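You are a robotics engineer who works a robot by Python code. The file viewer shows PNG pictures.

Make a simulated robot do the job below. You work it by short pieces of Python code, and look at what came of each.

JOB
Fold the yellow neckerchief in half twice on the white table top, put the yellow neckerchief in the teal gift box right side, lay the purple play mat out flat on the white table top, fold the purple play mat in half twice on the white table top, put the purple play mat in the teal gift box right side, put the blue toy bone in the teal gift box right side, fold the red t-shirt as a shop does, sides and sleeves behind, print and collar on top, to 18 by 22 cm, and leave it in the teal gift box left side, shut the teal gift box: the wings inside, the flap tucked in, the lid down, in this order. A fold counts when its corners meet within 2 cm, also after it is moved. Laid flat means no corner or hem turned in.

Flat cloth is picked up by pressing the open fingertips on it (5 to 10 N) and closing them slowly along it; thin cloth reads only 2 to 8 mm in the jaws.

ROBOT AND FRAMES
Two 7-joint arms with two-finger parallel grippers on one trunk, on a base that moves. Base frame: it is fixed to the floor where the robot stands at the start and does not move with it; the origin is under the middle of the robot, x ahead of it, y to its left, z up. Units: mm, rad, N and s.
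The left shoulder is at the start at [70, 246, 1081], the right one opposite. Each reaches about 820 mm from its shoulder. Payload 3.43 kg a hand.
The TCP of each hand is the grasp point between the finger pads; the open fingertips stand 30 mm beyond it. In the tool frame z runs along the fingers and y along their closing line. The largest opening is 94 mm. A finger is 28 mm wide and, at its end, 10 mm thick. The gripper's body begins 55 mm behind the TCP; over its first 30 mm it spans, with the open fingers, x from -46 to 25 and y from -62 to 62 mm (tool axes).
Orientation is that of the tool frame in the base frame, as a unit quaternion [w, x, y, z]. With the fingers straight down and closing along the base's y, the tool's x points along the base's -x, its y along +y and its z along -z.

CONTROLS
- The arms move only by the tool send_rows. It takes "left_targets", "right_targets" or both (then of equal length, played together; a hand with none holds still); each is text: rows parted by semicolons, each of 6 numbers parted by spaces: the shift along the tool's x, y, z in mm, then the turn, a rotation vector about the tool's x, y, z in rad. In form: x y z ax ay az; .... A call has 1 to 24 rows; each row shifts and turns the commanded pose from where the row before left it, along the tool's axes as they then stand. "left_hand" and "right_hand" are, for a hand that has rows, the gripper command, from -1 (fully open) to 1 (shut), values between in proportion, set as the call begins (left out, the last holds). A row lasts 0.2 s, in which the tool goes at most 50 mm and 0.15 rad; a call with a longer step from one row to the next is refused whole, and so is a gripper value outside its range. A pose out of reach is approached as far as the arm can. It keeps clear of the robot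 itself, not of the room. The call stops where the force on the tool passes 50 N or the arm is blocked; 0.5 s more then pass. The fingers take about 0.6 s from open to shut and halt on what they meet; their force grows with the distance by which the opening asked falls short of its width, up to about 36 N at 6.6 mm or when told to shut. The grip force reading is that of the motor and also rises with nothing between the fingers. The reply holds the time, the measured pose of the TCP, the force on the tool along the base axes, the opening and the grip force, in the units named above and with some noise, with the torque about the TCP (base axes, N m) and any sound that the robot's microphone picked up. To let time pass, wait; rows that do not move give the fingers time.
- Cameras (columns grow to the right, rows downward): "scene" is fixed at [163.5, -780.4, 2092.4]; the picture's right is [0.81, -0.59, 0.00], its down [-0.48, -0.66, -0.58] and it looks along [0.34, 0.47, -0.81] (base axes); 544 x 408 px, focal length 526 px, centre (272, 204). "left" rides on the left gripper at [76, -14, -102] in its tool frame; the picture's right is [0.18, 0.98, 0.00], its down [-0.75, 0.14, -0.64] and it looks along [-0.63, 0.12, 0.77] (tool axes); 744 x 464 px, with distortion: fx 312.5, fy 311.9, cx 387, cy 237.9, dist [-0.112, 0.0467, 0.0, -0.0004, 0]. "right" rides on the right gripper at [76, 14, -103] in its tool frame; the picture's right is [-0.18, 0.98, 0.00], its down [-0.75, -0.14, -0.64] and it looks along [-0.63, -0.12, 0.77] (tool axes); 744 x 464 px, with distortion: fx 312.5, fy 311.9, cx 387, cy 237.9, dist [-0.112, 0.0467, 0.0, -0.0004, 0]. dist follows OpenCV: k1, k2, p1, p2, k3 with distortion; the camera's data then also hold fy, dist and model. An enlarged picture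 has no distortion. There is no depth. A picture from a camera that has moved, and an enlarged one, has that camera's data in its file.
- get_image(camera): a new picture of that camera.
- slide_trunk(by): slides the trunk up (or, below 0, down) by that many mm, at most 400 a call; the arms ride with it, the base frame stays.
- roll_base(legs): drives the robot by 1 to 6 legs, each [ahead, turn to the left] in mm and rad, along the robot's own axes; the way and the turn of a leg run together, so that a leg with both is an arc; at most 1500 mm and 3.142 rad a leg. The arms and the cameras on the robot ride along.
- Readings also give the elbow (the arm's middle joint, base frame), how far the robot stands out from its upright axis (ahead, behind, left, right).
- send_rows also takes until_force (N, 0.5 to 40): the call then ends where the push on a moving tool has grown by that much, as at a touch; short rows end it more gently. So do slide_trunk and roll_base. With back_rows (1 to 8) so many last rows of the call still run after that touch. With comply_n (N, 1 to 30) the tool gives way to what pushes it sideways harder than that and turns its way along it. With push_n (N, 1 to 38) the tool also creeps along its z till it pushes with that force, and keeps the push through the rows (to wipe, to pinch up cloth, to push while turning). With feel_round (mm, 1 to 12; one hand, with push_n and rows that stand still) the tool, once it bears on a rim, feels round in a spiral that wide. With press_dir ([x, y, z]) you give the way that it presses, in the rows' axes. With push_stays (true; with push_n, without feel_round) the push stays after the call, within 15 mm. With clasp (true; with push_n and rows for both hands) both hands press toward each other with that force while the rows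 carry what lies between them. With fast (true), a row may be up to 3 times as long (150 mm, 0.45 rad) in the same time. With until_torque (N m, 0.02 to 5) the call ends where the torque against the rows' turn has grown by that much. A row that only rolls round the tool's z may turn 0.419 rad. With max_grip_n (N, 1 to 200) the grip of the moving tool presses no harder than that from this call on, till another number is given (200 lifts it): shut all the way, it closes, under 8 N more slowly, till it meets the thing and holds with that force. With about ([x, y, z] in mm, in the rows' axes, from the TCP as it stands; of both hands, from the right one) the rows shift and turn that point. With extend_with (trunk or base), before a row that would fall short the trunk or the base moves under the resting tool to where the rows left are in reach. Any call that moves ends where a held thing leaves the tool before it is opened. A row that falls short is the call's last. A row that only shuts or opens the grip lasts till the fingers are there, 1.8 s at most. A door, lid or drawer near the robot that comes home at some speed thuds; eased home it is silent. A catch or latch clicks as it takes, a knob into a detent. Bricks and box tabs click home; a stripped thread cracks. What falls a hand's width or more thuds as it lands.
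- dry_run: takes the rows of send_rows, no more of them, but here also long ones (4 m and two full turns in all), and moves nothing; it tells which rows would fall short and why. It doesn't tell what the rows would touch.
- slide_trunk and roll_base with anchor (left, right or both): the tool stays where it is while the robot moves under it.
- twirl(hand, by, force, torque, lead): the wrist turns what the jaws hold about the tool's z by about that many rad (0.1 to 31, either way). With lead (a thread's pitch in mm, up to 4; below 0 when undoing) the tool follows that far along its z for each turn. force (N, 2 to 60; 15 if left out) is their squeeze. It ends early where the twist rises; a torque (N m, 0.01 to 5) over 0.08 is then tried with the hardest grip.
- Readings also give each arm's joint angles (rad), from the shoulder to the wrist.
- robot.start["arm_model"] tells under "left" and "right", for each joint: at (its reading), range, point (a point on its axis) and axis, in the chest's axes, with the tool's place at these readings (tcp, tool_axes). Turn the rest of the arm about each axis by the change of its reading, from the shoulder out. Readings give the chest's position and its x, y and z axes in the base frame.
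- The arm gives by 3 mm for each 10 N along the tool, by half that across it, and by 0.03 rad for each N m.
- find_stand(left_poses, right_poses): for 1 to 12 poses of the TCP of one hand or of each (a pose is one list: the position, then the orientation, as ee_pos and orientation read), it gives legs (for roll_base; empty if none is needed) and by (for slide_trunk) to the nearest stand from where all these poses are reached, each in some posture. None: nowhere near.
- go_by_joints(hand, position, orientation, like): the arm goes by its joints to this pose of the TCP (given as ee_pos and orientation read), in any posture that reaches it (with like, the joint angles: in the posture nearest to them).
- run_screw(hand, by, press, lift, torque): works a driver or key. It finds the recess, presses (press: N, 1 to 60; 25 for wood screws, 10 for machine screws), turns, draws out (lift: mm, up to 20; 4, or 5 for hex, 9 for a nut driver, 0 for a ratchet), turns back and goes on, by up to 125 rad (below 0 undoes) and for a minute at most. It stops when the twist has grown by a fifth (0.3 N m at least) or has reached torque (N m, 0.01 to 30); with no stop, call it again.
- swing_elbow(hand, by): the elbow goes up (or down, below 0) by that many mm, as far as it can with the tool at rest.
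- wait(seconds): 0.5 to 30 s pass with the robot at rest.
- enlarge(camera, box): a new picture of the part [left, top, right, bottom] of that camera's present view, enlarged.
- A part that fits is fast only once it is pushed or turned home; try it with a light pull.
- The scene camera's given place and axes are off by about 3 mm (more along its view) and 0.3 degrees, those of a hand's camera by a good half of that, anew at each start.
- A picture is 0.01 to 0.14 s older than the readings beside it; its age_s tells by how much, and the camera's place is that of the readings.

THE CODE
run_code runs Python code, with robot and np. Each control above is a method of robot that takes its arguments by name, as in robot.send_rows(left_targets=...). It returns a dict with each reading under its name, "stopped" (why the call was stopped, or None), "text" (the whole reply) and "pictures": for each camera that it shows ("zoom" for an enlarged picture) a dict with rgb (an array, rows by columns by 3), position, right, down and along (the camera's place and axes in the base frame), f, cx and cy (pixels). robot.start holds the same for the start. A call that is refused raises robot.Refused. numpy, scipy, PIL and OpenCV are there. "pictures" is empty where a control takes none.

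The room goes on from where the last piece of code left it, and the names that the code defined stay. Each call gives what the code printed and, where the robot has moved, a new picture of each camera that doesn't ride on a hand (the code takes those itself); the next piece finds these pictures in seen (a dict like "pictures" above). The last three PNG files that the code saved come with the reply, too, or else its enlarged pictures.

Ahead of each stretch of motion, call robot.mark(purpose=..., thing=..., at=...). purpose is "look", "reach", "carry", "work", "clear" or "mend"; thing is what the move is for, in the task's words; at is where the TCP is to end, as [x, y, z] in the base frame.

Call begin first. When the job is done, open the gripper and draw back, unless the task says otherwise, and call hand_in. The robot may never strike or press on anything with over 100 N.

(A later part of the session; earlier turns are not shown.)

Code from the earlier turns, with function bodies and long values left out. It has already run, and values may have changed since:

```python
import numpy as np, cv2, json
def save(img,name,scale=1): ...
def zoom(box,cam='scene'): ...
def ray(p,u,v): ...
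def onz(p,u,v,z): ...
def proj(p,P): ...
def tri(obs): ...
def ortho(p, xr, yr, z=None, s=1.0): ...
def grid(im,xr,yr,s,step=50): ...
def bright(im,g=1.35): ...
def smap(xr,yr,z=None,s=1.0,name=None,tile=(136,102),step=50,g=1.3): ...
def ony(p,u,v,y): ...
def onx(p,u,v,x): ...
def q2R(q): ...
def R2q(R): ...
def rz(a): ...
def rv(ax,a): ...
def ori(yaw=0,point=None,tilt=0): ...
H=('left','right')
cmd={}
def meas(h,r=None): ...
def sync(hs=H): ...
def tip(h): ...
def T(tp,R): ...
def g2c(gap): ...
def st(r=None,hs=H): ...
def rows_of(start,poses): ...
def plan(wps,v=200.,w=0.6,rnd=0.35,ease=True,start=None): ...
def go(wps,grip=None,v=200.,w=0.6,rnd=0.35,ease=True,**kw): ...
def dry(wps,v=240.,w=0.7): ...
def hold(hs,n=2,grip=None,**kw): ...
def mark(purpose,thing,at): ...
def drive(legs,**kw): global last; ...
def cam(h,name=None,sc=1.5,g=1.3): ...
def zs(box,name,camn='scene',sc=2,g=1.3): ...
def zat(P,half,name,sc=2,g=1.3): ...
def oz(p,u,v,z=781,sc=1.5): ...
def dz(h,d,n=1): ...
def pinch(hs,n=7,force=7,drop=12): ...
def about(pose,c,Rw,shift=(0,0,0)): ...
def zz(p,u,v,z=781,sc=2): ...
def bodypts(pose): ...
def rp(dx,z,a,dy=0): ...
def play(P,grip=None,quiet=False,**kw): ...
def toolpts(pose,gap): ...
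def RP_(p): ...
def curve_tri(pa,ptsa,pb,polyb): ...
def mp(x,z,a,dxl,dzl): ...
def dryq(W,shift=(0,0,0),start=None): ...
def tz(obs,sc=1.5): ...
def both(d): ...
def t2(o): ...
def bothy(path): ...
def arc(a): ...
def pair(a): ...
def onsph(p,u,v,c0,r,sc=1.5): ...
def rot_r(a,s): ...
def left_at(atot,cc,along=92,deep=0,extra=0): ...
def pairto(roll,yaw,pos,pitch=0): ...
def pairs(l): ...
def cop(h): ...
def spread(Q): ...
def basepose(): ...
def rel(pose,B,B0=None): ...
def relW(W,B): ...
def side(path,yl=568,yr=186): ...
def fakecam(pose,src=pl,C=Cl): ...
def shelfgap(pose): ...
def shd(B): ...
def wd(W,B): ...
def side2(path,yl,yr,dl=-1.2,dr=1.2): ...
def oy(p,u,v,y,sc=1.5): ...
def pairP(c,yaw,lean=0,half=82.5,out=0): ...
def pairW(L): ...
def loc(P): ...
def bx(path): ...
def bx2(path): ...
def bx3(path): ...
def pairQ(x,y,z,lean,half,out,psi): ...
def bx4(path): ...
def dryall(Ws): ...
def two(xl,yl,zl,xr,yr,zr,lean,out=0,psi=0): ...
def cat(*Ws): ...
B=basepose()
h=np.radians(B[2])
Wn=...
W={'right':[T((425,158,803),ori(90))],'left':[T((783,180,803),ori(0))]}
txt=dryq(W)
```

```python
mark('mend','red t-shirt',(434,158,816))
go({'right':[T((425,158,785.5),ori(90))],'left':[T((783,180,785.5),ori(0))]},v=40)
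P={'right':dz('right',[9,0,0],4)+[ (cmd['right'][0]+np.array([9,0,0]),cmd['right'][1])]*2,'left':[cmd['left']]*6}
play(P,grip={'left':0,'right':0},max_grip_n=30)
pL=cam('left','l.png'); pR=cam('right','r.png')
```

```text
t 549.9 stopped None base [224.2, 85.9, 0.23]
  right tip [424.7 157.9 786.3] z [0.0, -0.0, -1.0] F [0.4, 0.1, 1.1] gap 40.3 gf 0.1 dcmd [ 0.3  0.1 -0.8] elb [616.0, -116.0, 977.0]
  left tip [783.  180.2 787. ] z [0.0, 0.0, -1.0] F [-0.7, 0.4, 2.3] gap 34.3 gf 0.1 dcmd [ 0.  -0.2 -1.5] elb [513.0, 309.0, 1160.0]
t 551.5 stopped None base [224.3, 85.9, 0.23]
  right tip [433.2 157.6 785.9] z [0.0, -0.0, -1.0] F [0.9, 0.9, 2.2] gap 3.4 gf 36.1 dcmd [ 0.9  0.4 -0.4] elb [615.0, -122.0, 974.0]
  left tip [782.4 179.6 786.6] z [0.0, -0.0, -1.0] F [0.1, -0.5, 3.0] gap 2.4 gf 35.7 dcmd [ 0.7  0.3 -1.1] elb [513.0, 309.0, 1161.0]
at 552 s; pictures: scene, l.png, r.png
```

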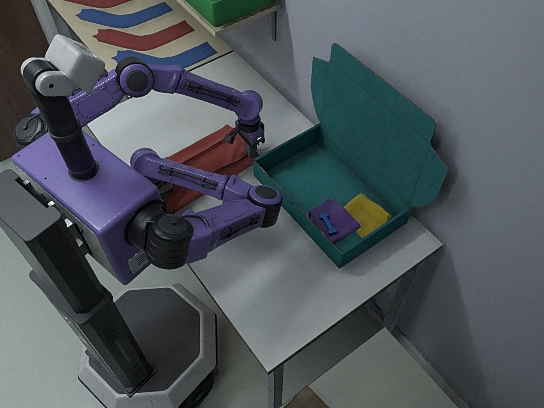

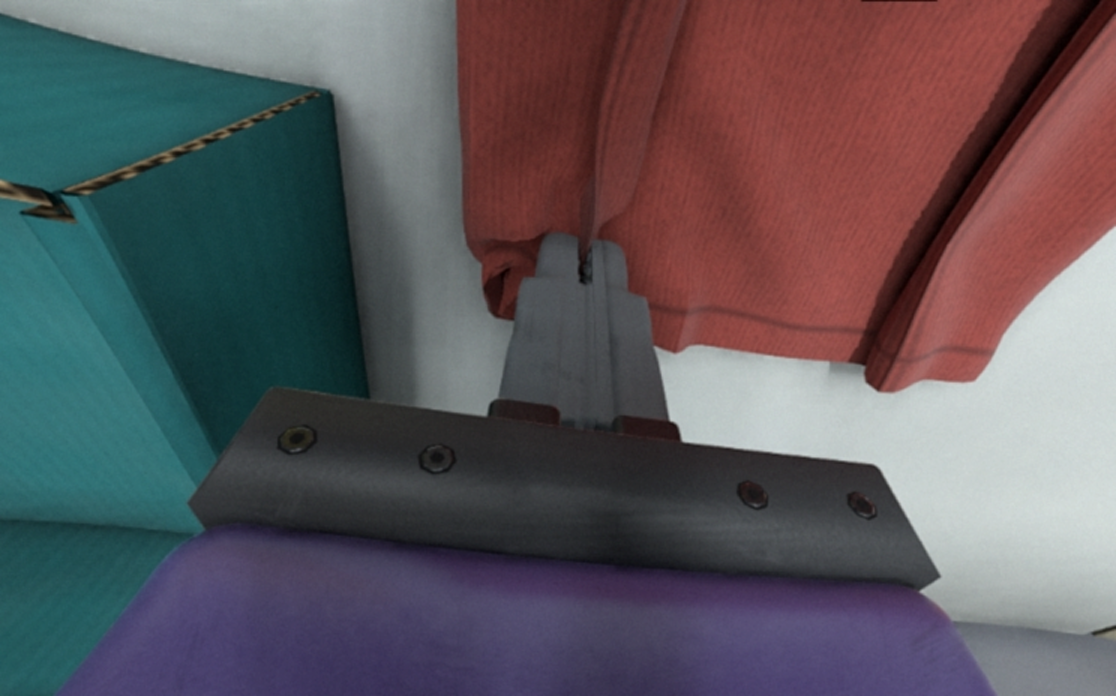

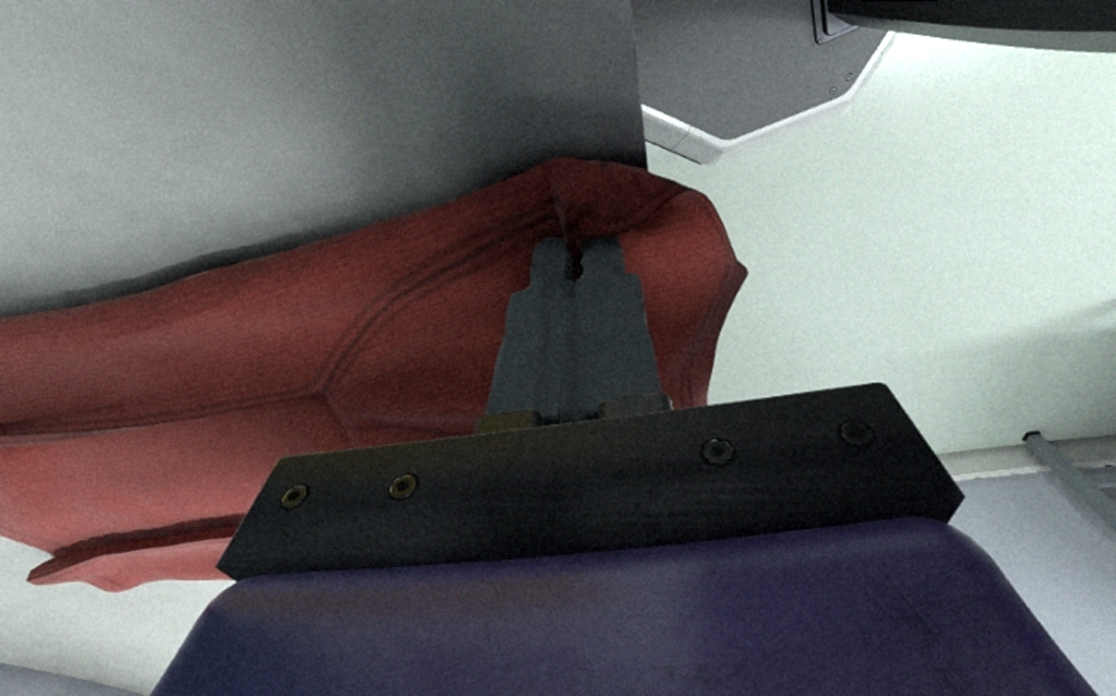

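```python
mark('mend','red t-shirt',(426,195,828))
W={'right':[T((430,166,797),ori(90)),T((426,195,798),ori(90))],'left':[T((785,184,797),ori(0)),T((791,198,798),ori(0))]}
go(W,v=50)
pL=cam('left','l.png'); pR=cam('right','r.png')
smap((360,840),(60,400),z=785,s=2.0,name='m.png')
```

```text
t 553.2 stopped None base [224.2, 85.9, 0.23]
  right tip [425.8 195.1 798.6] z [0.0, -0.0, -1.0] F [1.9, 0.0, 0.5] gap 3.4 gf 36.3 dcmd [ 0.3 -0.1 -0.6] elb [613.0, -81.0, 985.0]
  left tip [790.1 197.7 798.7] z [0.0, -0.0, -1.0] F [-1.3, -0.3, 0.0] gap 2.4 gf 35.9 dcmd [ 0.9  0.2 -0.7] elb [513.0, 319.0, 1165.0]
at 553 s; pictures: scene, l.png, r.png, m.png
```

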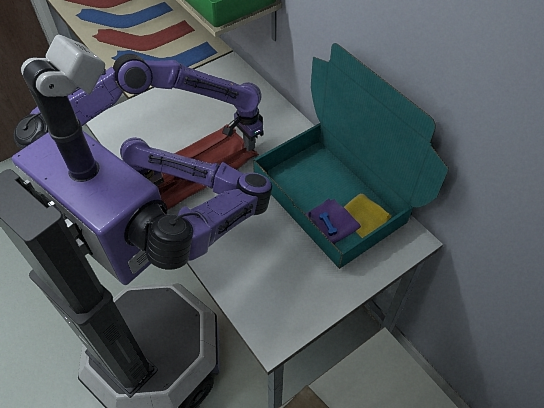

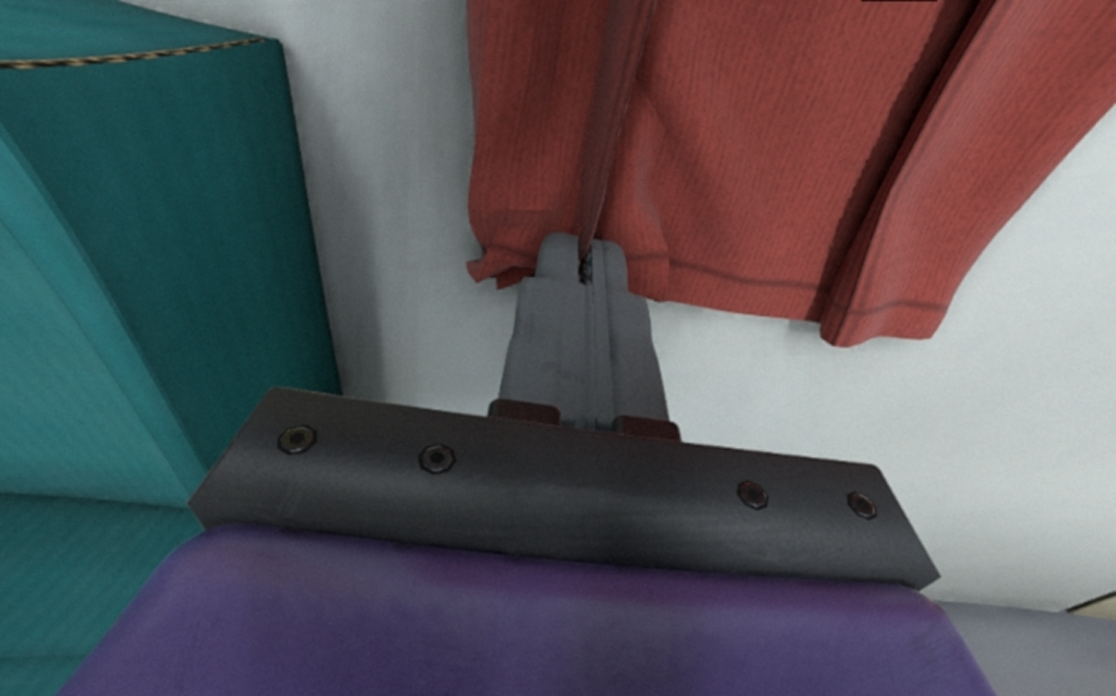

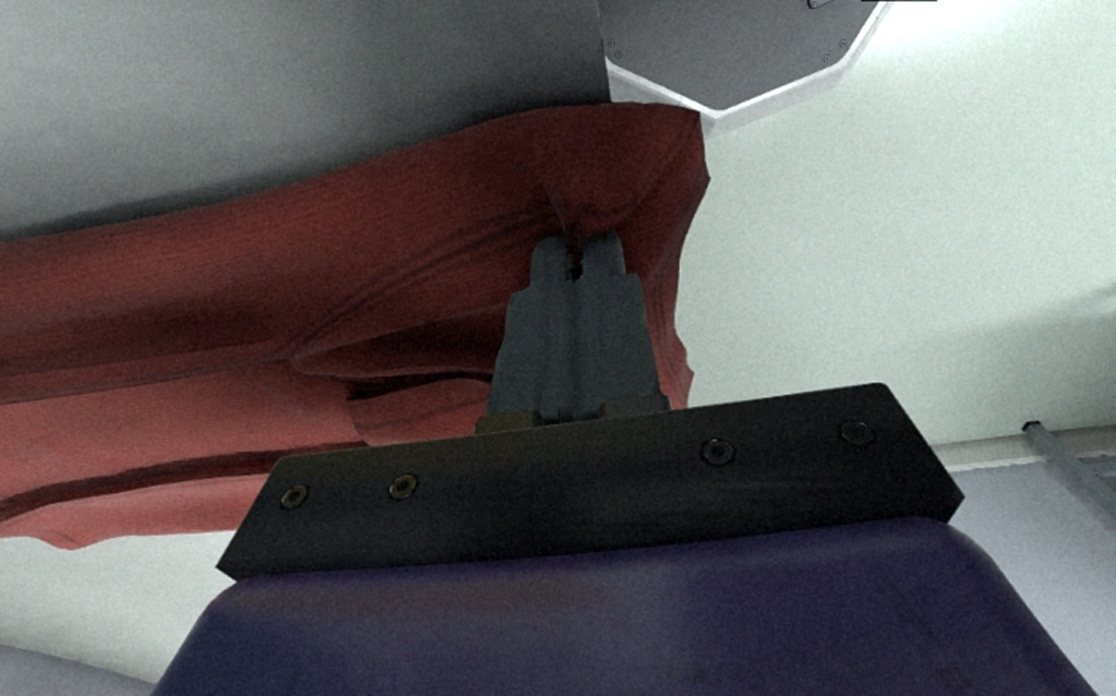

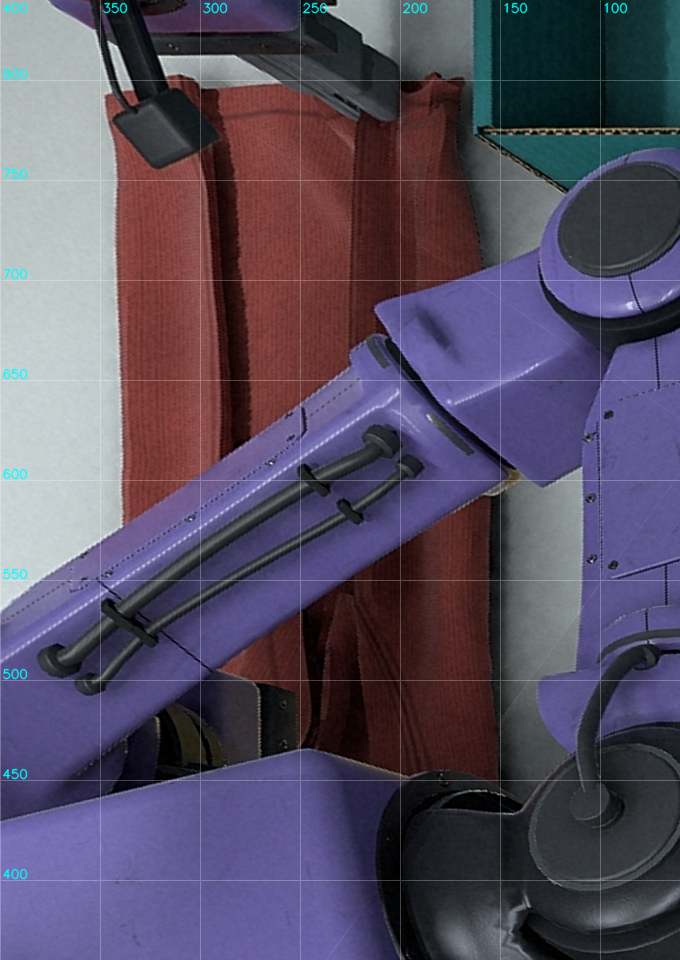

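```python
a,m=ortho(pL,(600,840),(90,380),786,3.0); save(grid(bright(a,1.3),(600,840),(90,380),3.0,20),'a.png')
b,m=ortho(pR,(360,660),(90,380),786,3.0); save(grid(bright(b,1.8),(360,660),(90,380),3.0,20),'b.png')
zat((790,200,790),30,'z.png')
```

```text
at 553 s; pictures: a.png, b.png, z.png
```

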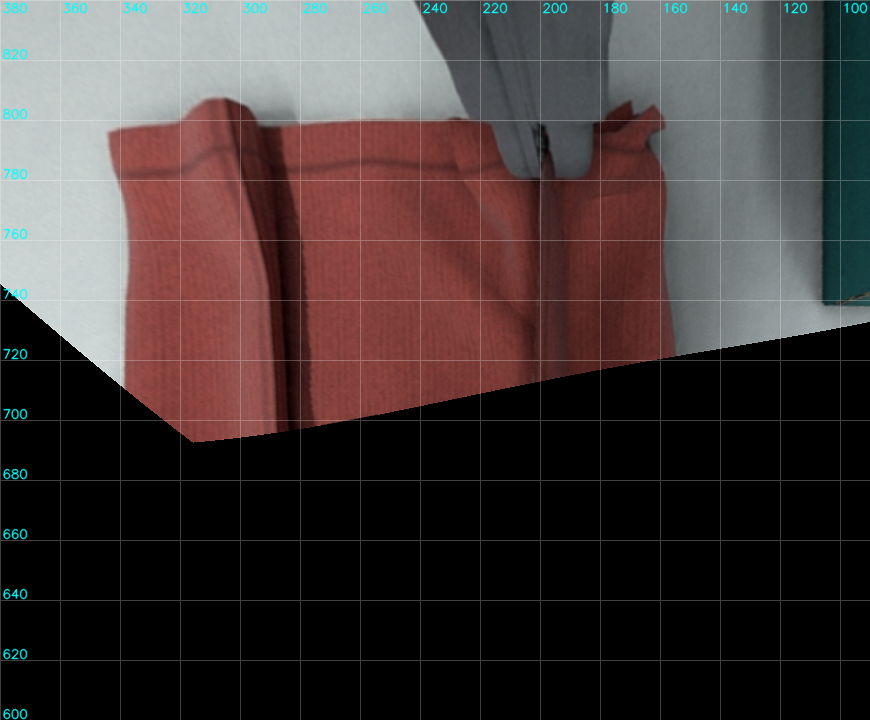

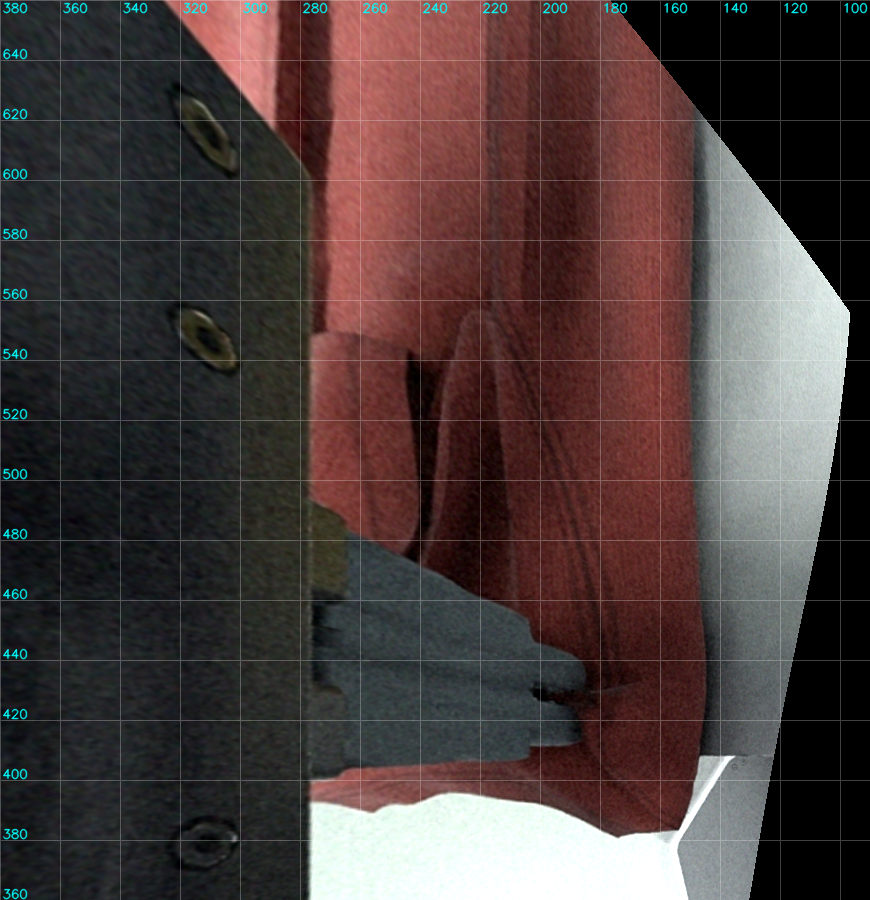

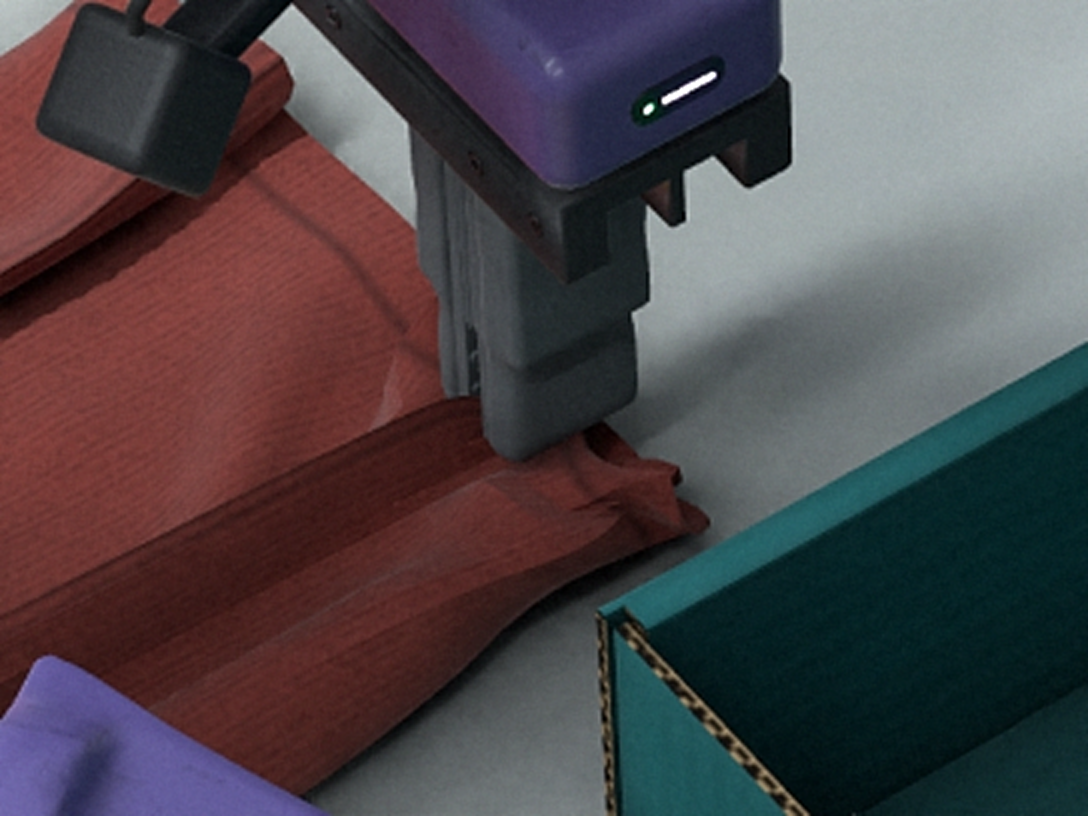

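```python
z1=zs([290,90,490,240],'z1.png',camn='left',sc=1.5)
z2=zat((785,215,790),20,'z2.png')
```

```text
at 553 s; pictures: z1.png, z2.png
```

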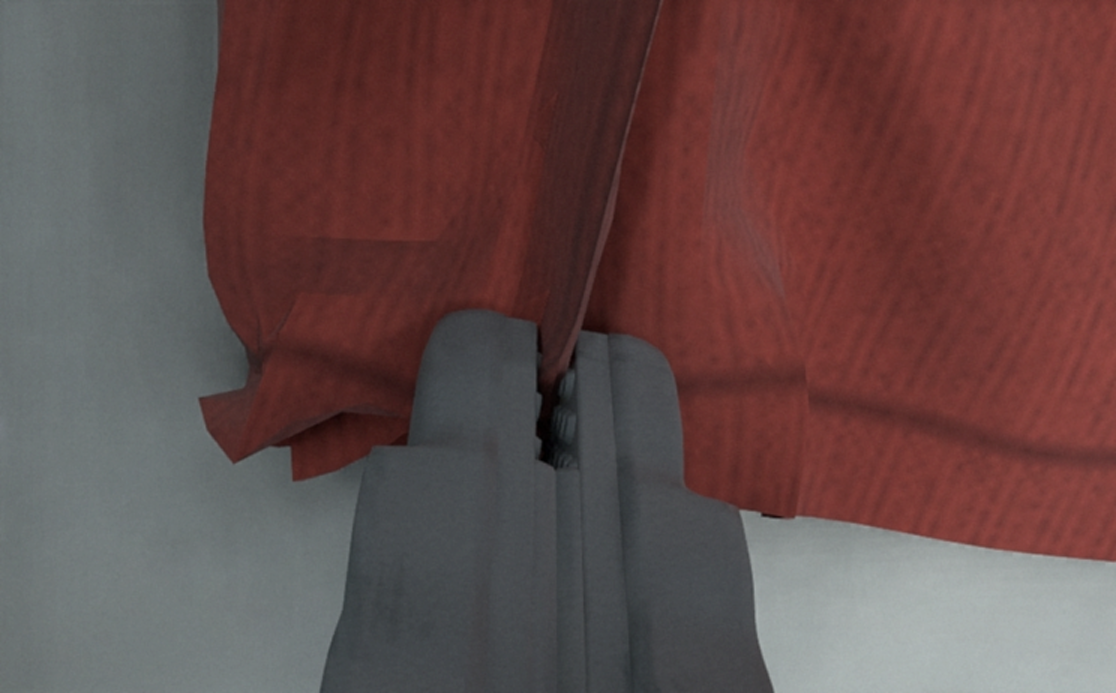

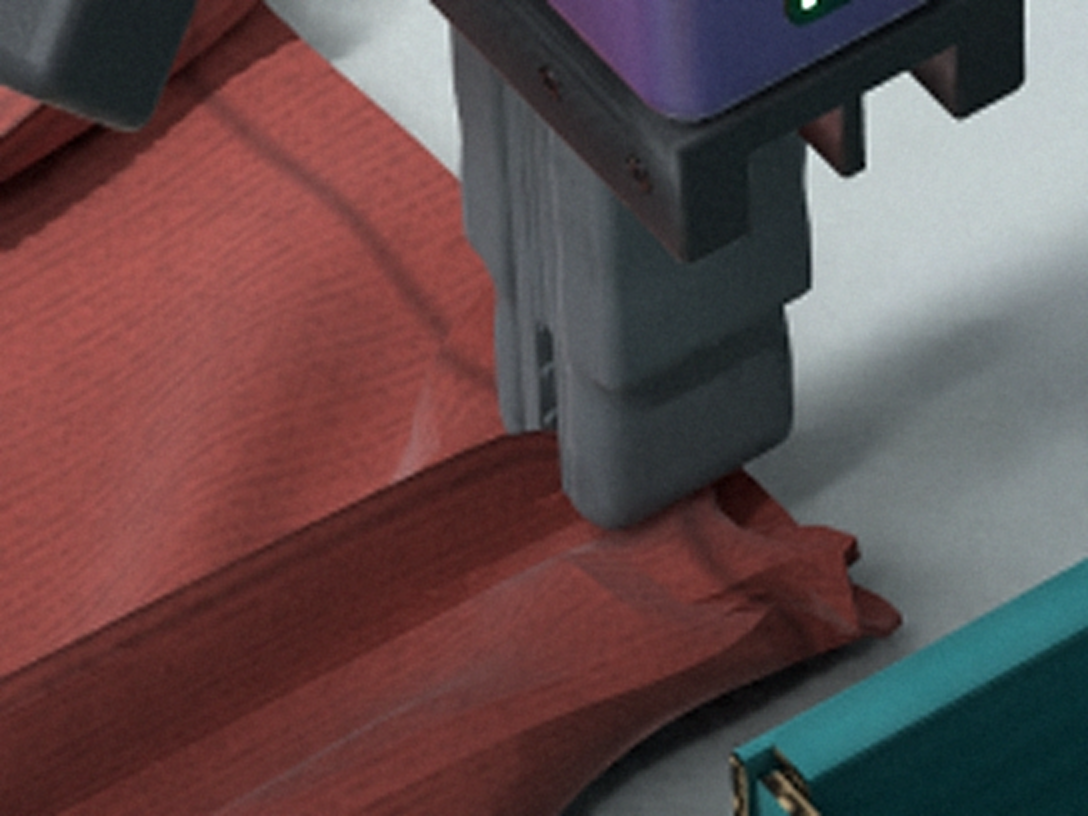

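```python
mark('mend','red t-shirt',(430,300,860))
W1={'right':[T((428,195,791),ori(90))],'left':[T((794,199,792),ori(0))]}
W2={'right':[T((415,195,793),ori(90))],'left':[T((794,216,794),ori(0))]}
W3={'right':[T((416,205,822),ori(90)),T((432,290,835),ori(90))],'left':[T((792,226,822),ori(0)),T((778,296,828),ori(0))]}
txt=dryall([W1,W2,W3]); print(txt[:400]); print([round(shelfgap(q)) for q in W3['left']], wd(W3,basepose()))
if 'every row' in txt:
    go(W1,v=40)
    play({h:[(cmd[h][0]+(W2[h][0][0]-cmd[h][0])*f,cmd[h][1]) for f in (0.0,0.35,0.7,1.0)] for h in H},grip={'left':22,'right':22})
    go(W3,v=130)
    pL=cam('left','l.png'); pR=cam('right','r.png')
```

```text
every row is in reach
[107, 43] {'right': [355, 441], 'left': [570, 546]}
t 554.3 stopped None base [224.2, 85.9, 0.23]
  right tip [427.3 195.3 791.5] z [0.0, -0.0, -1.0] F [1.3, 0.0, 0.5] gap 3.4 gf 35.5 dcmd [ 0.8 -0.3 -0.5] elb [612.0, -83.0, 980.0]
  left tip [793.3 198.8 792.9] z [-0.0, -0.0, -1.0] F [-1.8, 0.3, 1.2] gap 2.4 gf 35.5 dcmd [ 0.6  0.1 -0.9] elb [515.0, 318.0, 1158.0]
t 560.6 stopped None base [224.2, 85.9, 0.23]
  left tip [793.7 216.5 794.5] z [0.0, -0.0, -1.0] F [-0.4, 0.2, 0.3] gap 22.3 gf 0.0 dcmd [ 0.3 -0.6 -0.5] elb [514.0, 328.0, 1163.0]
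  right tip [414.3 195.2 792.9] z [0.0, -0.0, -1.0] F [0.7, 0.1, 0.5] gap 22.3 gf 0.1 dcmd [ 0.8 -0.2  0.1] elb [610.0, -75.0, 980.0]
t 562.4 stopped None base [224.2, 85.9, 0.23]
  right tip [431.3 289.8 835.3] z [0.0, -0.0, -1.0] F [0.4, -0.1, 0.1] gap 22.3 gf 0.1 dcmd [ 0.8  0.2 -0.3] elb [590.0, -1.0, 1009.1]
  left tip [777.3 295.8 828.2] z [0.0, -0.0, -1.0] F [-0.1, 0.2, 0.7] gap 22.3 gf 0.1 dcmd [ 0.7  0.1 -0.2] elb [493.0, 381.0, 1206.0]
at 562 s; pictures: scene, l.png, r.png
```

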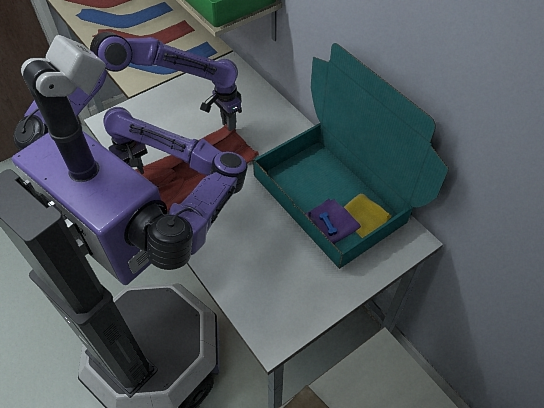

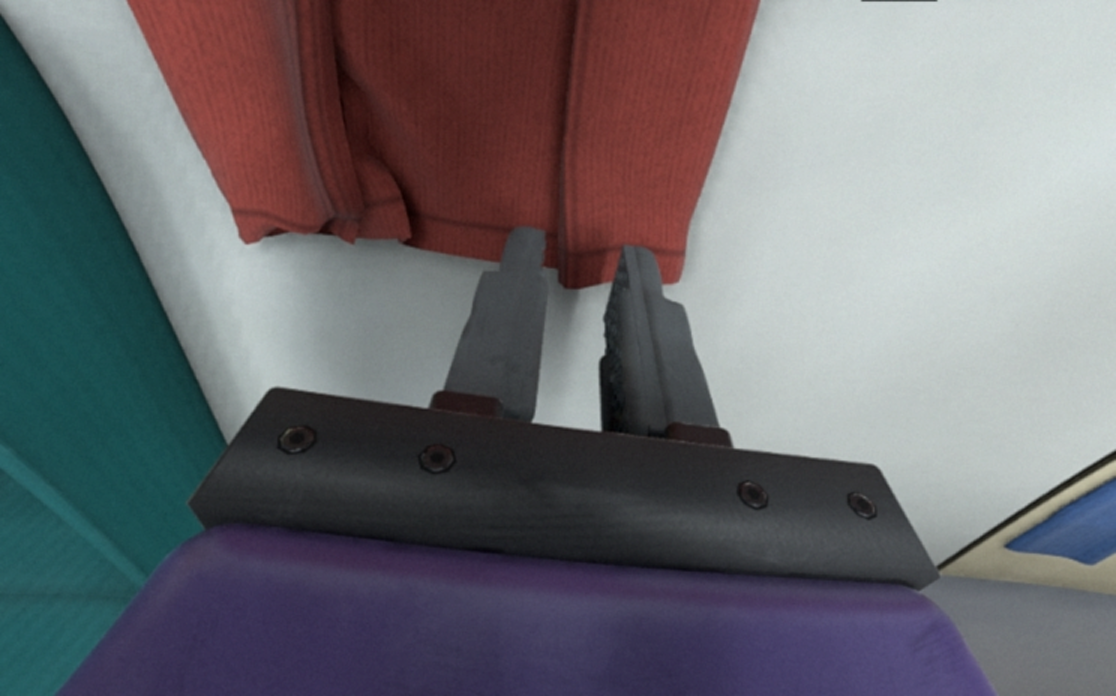

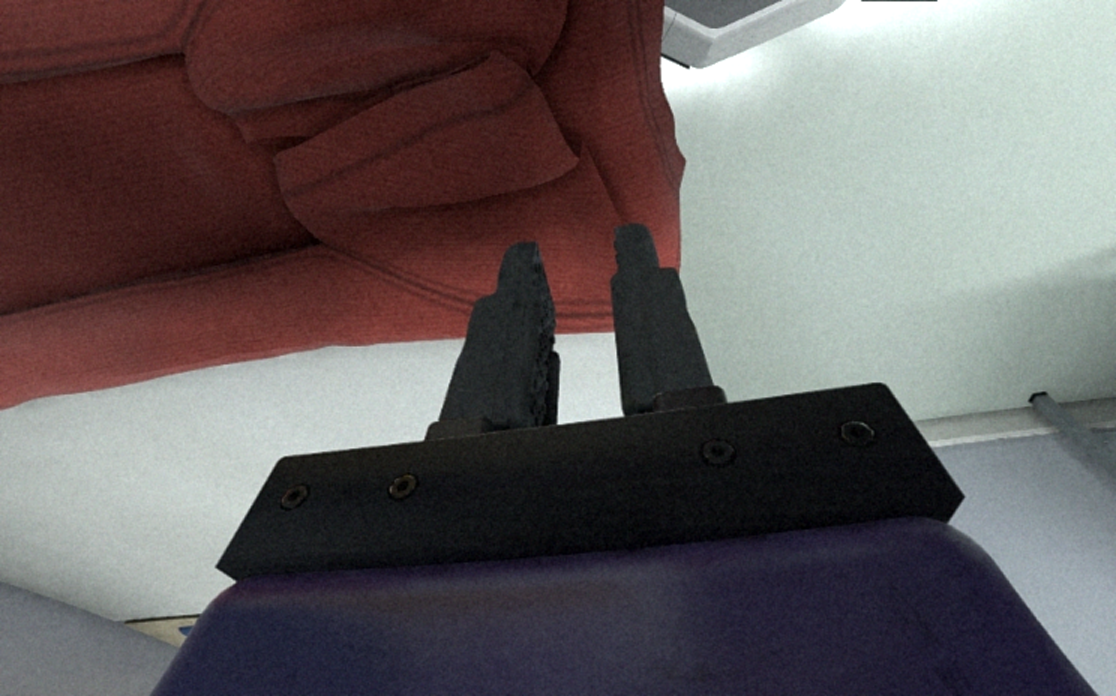

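```python
a,m=ortho(pL,(660,840),(110,380),787,3.5); save(grid(bright(a,1.3),(660,840),(110,380),3.5,20),'a.png')
b,m=ortho(pR,(360,660),(120,390),787,3.2); save(grid(bright(b,1.9),(360,660),(120,390),3.2,20),'b.png')
smap((360,840),(60,400),z=785,s=2.0,name='m.png')
```

```text
at 562 s; pictures: a.png, b.png, m.png
```

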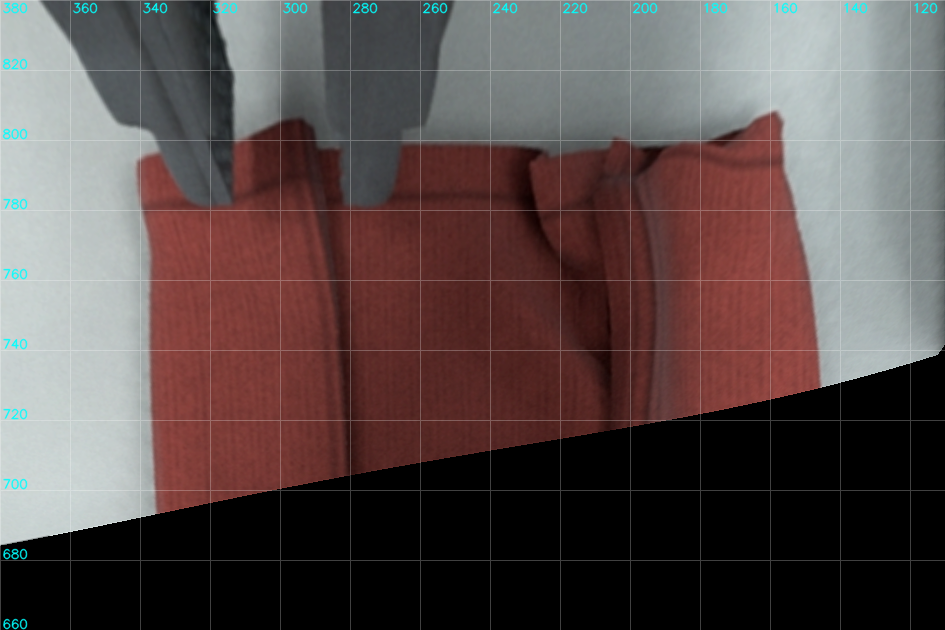

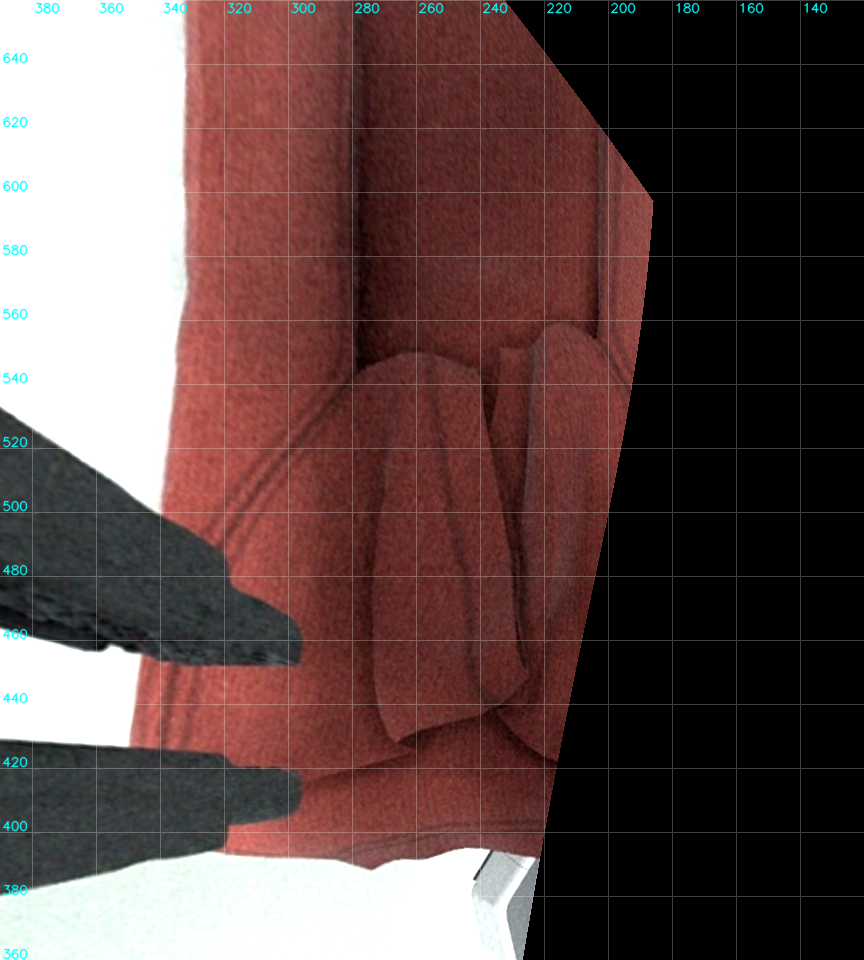

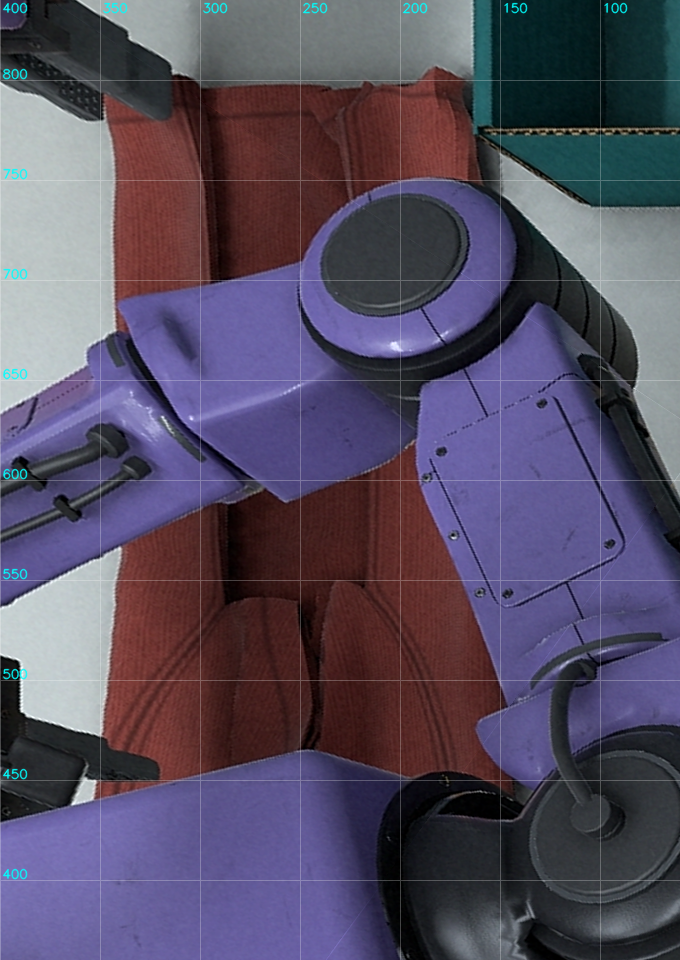

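```python
mark('mend','red t-shirt',(431,312,816))
W={'right':[T((422,312,808),ori(90)),T((422,312,785.5),ori(90))],'left':[T((783,297,808),ori(0)),T((783,297,787),ori(0))]}
txt=dryq(W); print(txt, [round(shelfgap(q)) for q in W['left']])
if 'every row' in txt:
    go(W,grip={'right':40,'left':32},v=[70,40])
    P={'right':dz('right',[9,0,0],4)+[ (cmd['right'][0]+np.array([9,0,0]),cmd['right'][1])]*2,'left':[cmd['left']]*6}
    play(P,grip={'left':0,'right':0},max_grip_n=30)
    pL=cam('left','l.png'); pR=cam('right','r.png',g=1.7)
```

```text
every row is in reach [53, 68]
t 564.2 stopped None base [224.2, 85.9, 0.23]
  right tip [421.1 312.4 786.2] z [0.0, -0.0, -1.0] F [0.6, 0.7, 1.1] gap 40.3 gf 0.0 dcmd [ 1.  -0.4 -0.7] elb [568.0, 13.0, 976.0]
  left tip [782.6 296.8 787.1] z [0.0, -0.0, -1.0] F [0.0, 0.5, 1.0] gap 32.4 gf 0.0 dcmd [ 0.4  0.1 -0.1] elb [505.0, 376.0, 1180.0]
t 565.5 stopped None base [224.2, 85.9, 0.23]
  right tip [430.  311.9 786.2] z [0.0, -0.0, -1.0] F [0.7, 0.3, 1.0] gap 2.9 gf 36.5 dcmd [ 1.1  0.1 -0.7] elb [571.0, 9.0, 977.0]
  left tip [782.7 297.1 787.4] z [0.0, -0.0, -1.0] F [0.0, 0.6, 1.5] gap 2.4 gf 35.8 dcmd [ 0.3 -0.2 -0.4] elb [505.0, 376.0, 1180.0]
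at 566 s; pictures: scene, l.png, r.png
```

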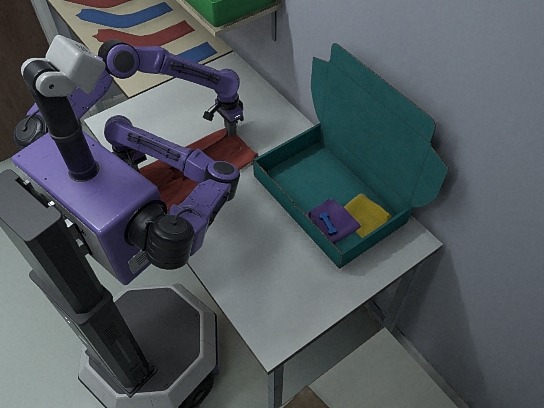

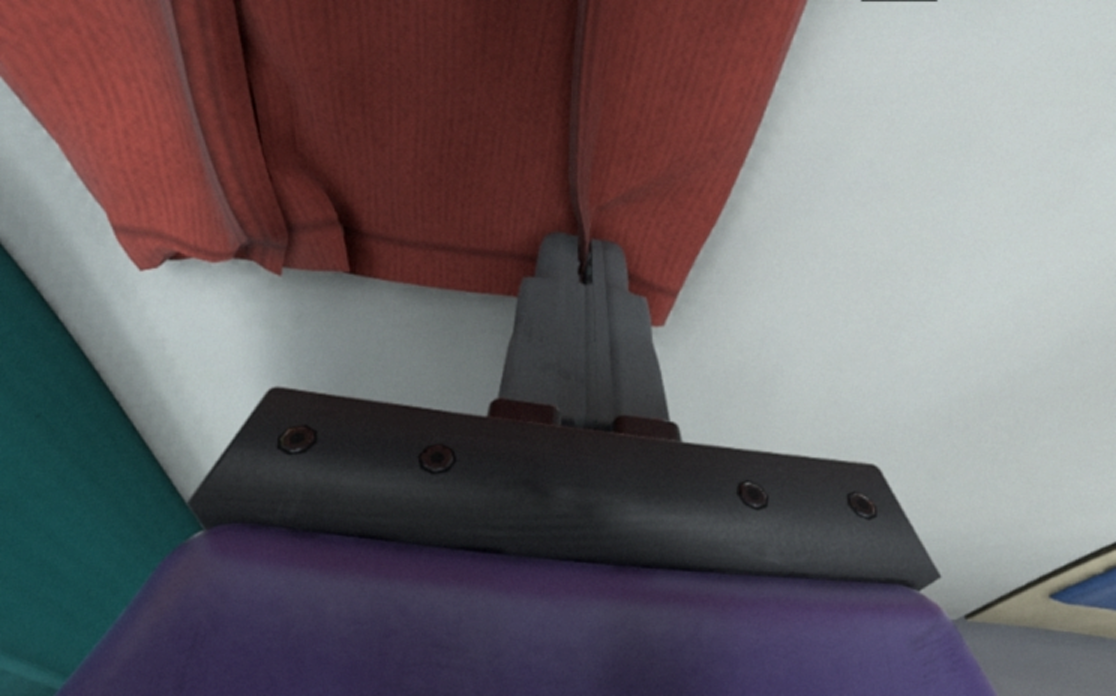

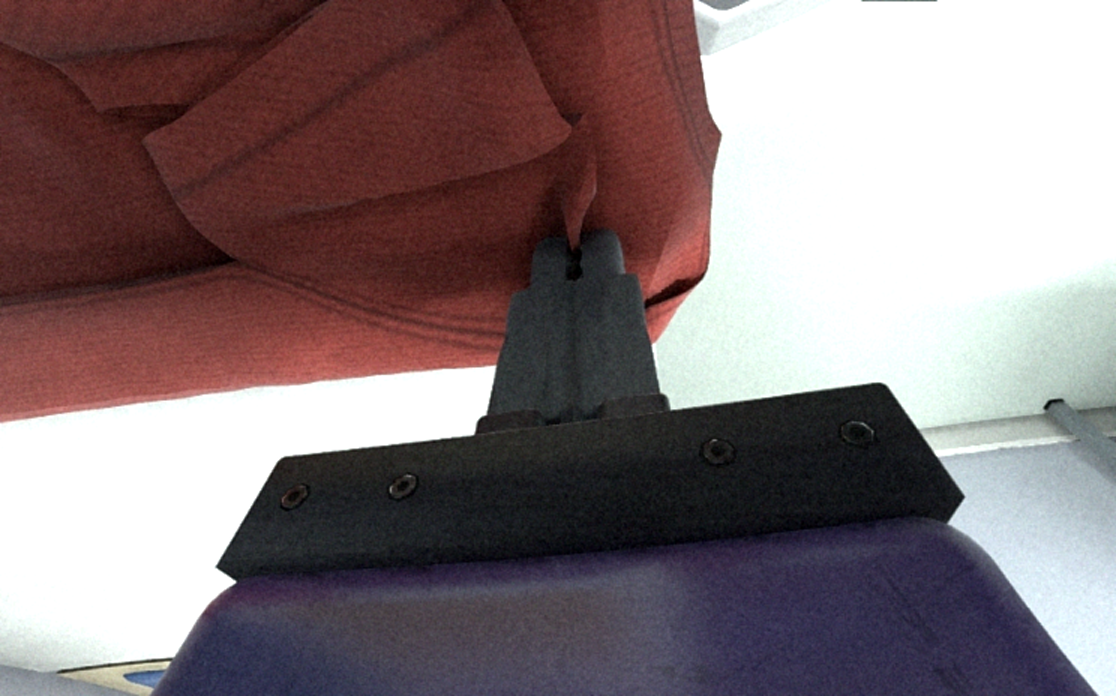

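```python
mark('mend','red t-shirt',(424,272,830))
W={'right':[T((428,304,799),ori(90)),T((424,272,800),ori(90))],'left':[T((784,292,794),ori(0)),T((786,274,794),ori(0))]}
go(W,v=45)
pL=cam('left'); pR=cam('right','r.png',g=1.7)
a,m=ortho(pL,(660,840),(110,380),786,3.5); save(grid(bright(a,1.3),(660,840),(110,380),3.5,20),'a.png')
smap((360,840),(60,400),z=785,s=2.0,name='m.png')
```

```text
t 567.8 stopped None base [224.2, 85.9, 0.23]
  right tip [423.7 272.3 800.3] z [0.0, -0.0, -1.0] F [1.3, 0.5, 0.4] gap 2.9 gf 35.7 dcmd [ 0.4 -0.3 -0.3] elb [591.0, -16.0, 987.0]
  left tip [785.2 274.1 793.8] z [-0.0, -0.0, -1.0] F [-0.7, 0.6, 0.6] gap 2.4 gf 36.2 dcmd [ 0.7 -0.2  0.2] elb [507.0, 363.0, 1180.0]
at 568 s; pictures: scene, r.png, a.png, m.png
```

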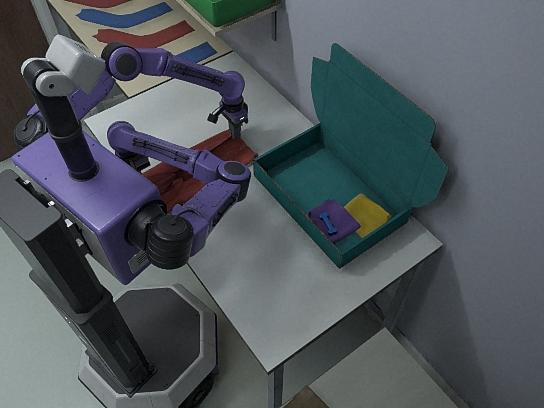

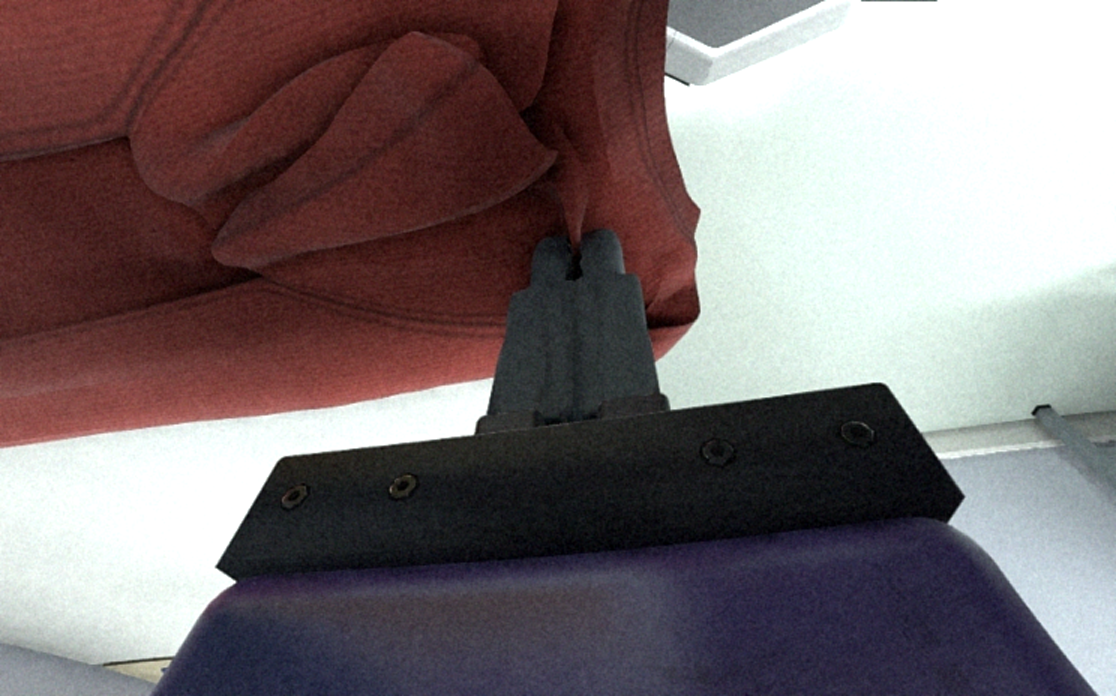

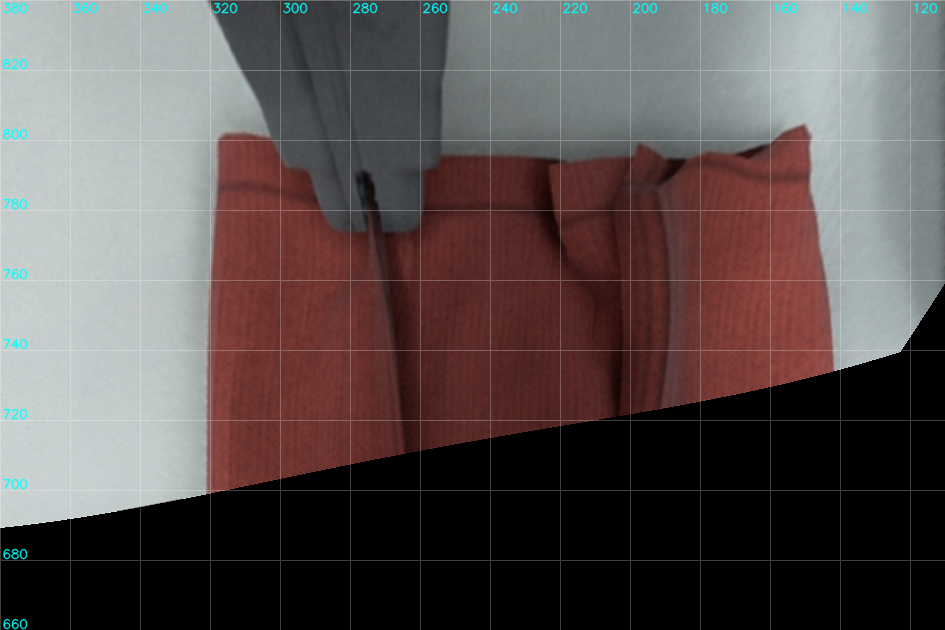

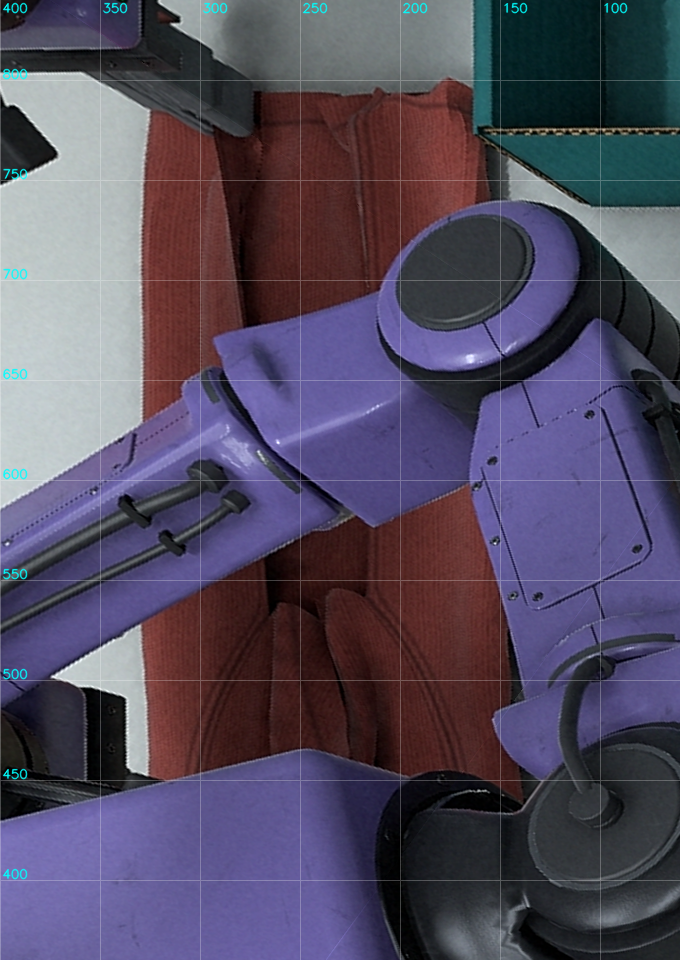

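```python
b,m=ortho(pR,(360,660),(120,390),788,3.2); save(grid(bright(b,1.9),(360,660),(120,390),3.2,20),'b.png')
zat((460,230,790),36,'z.png')
```

```text
at 568 s; pictures: b.png, z.png
```

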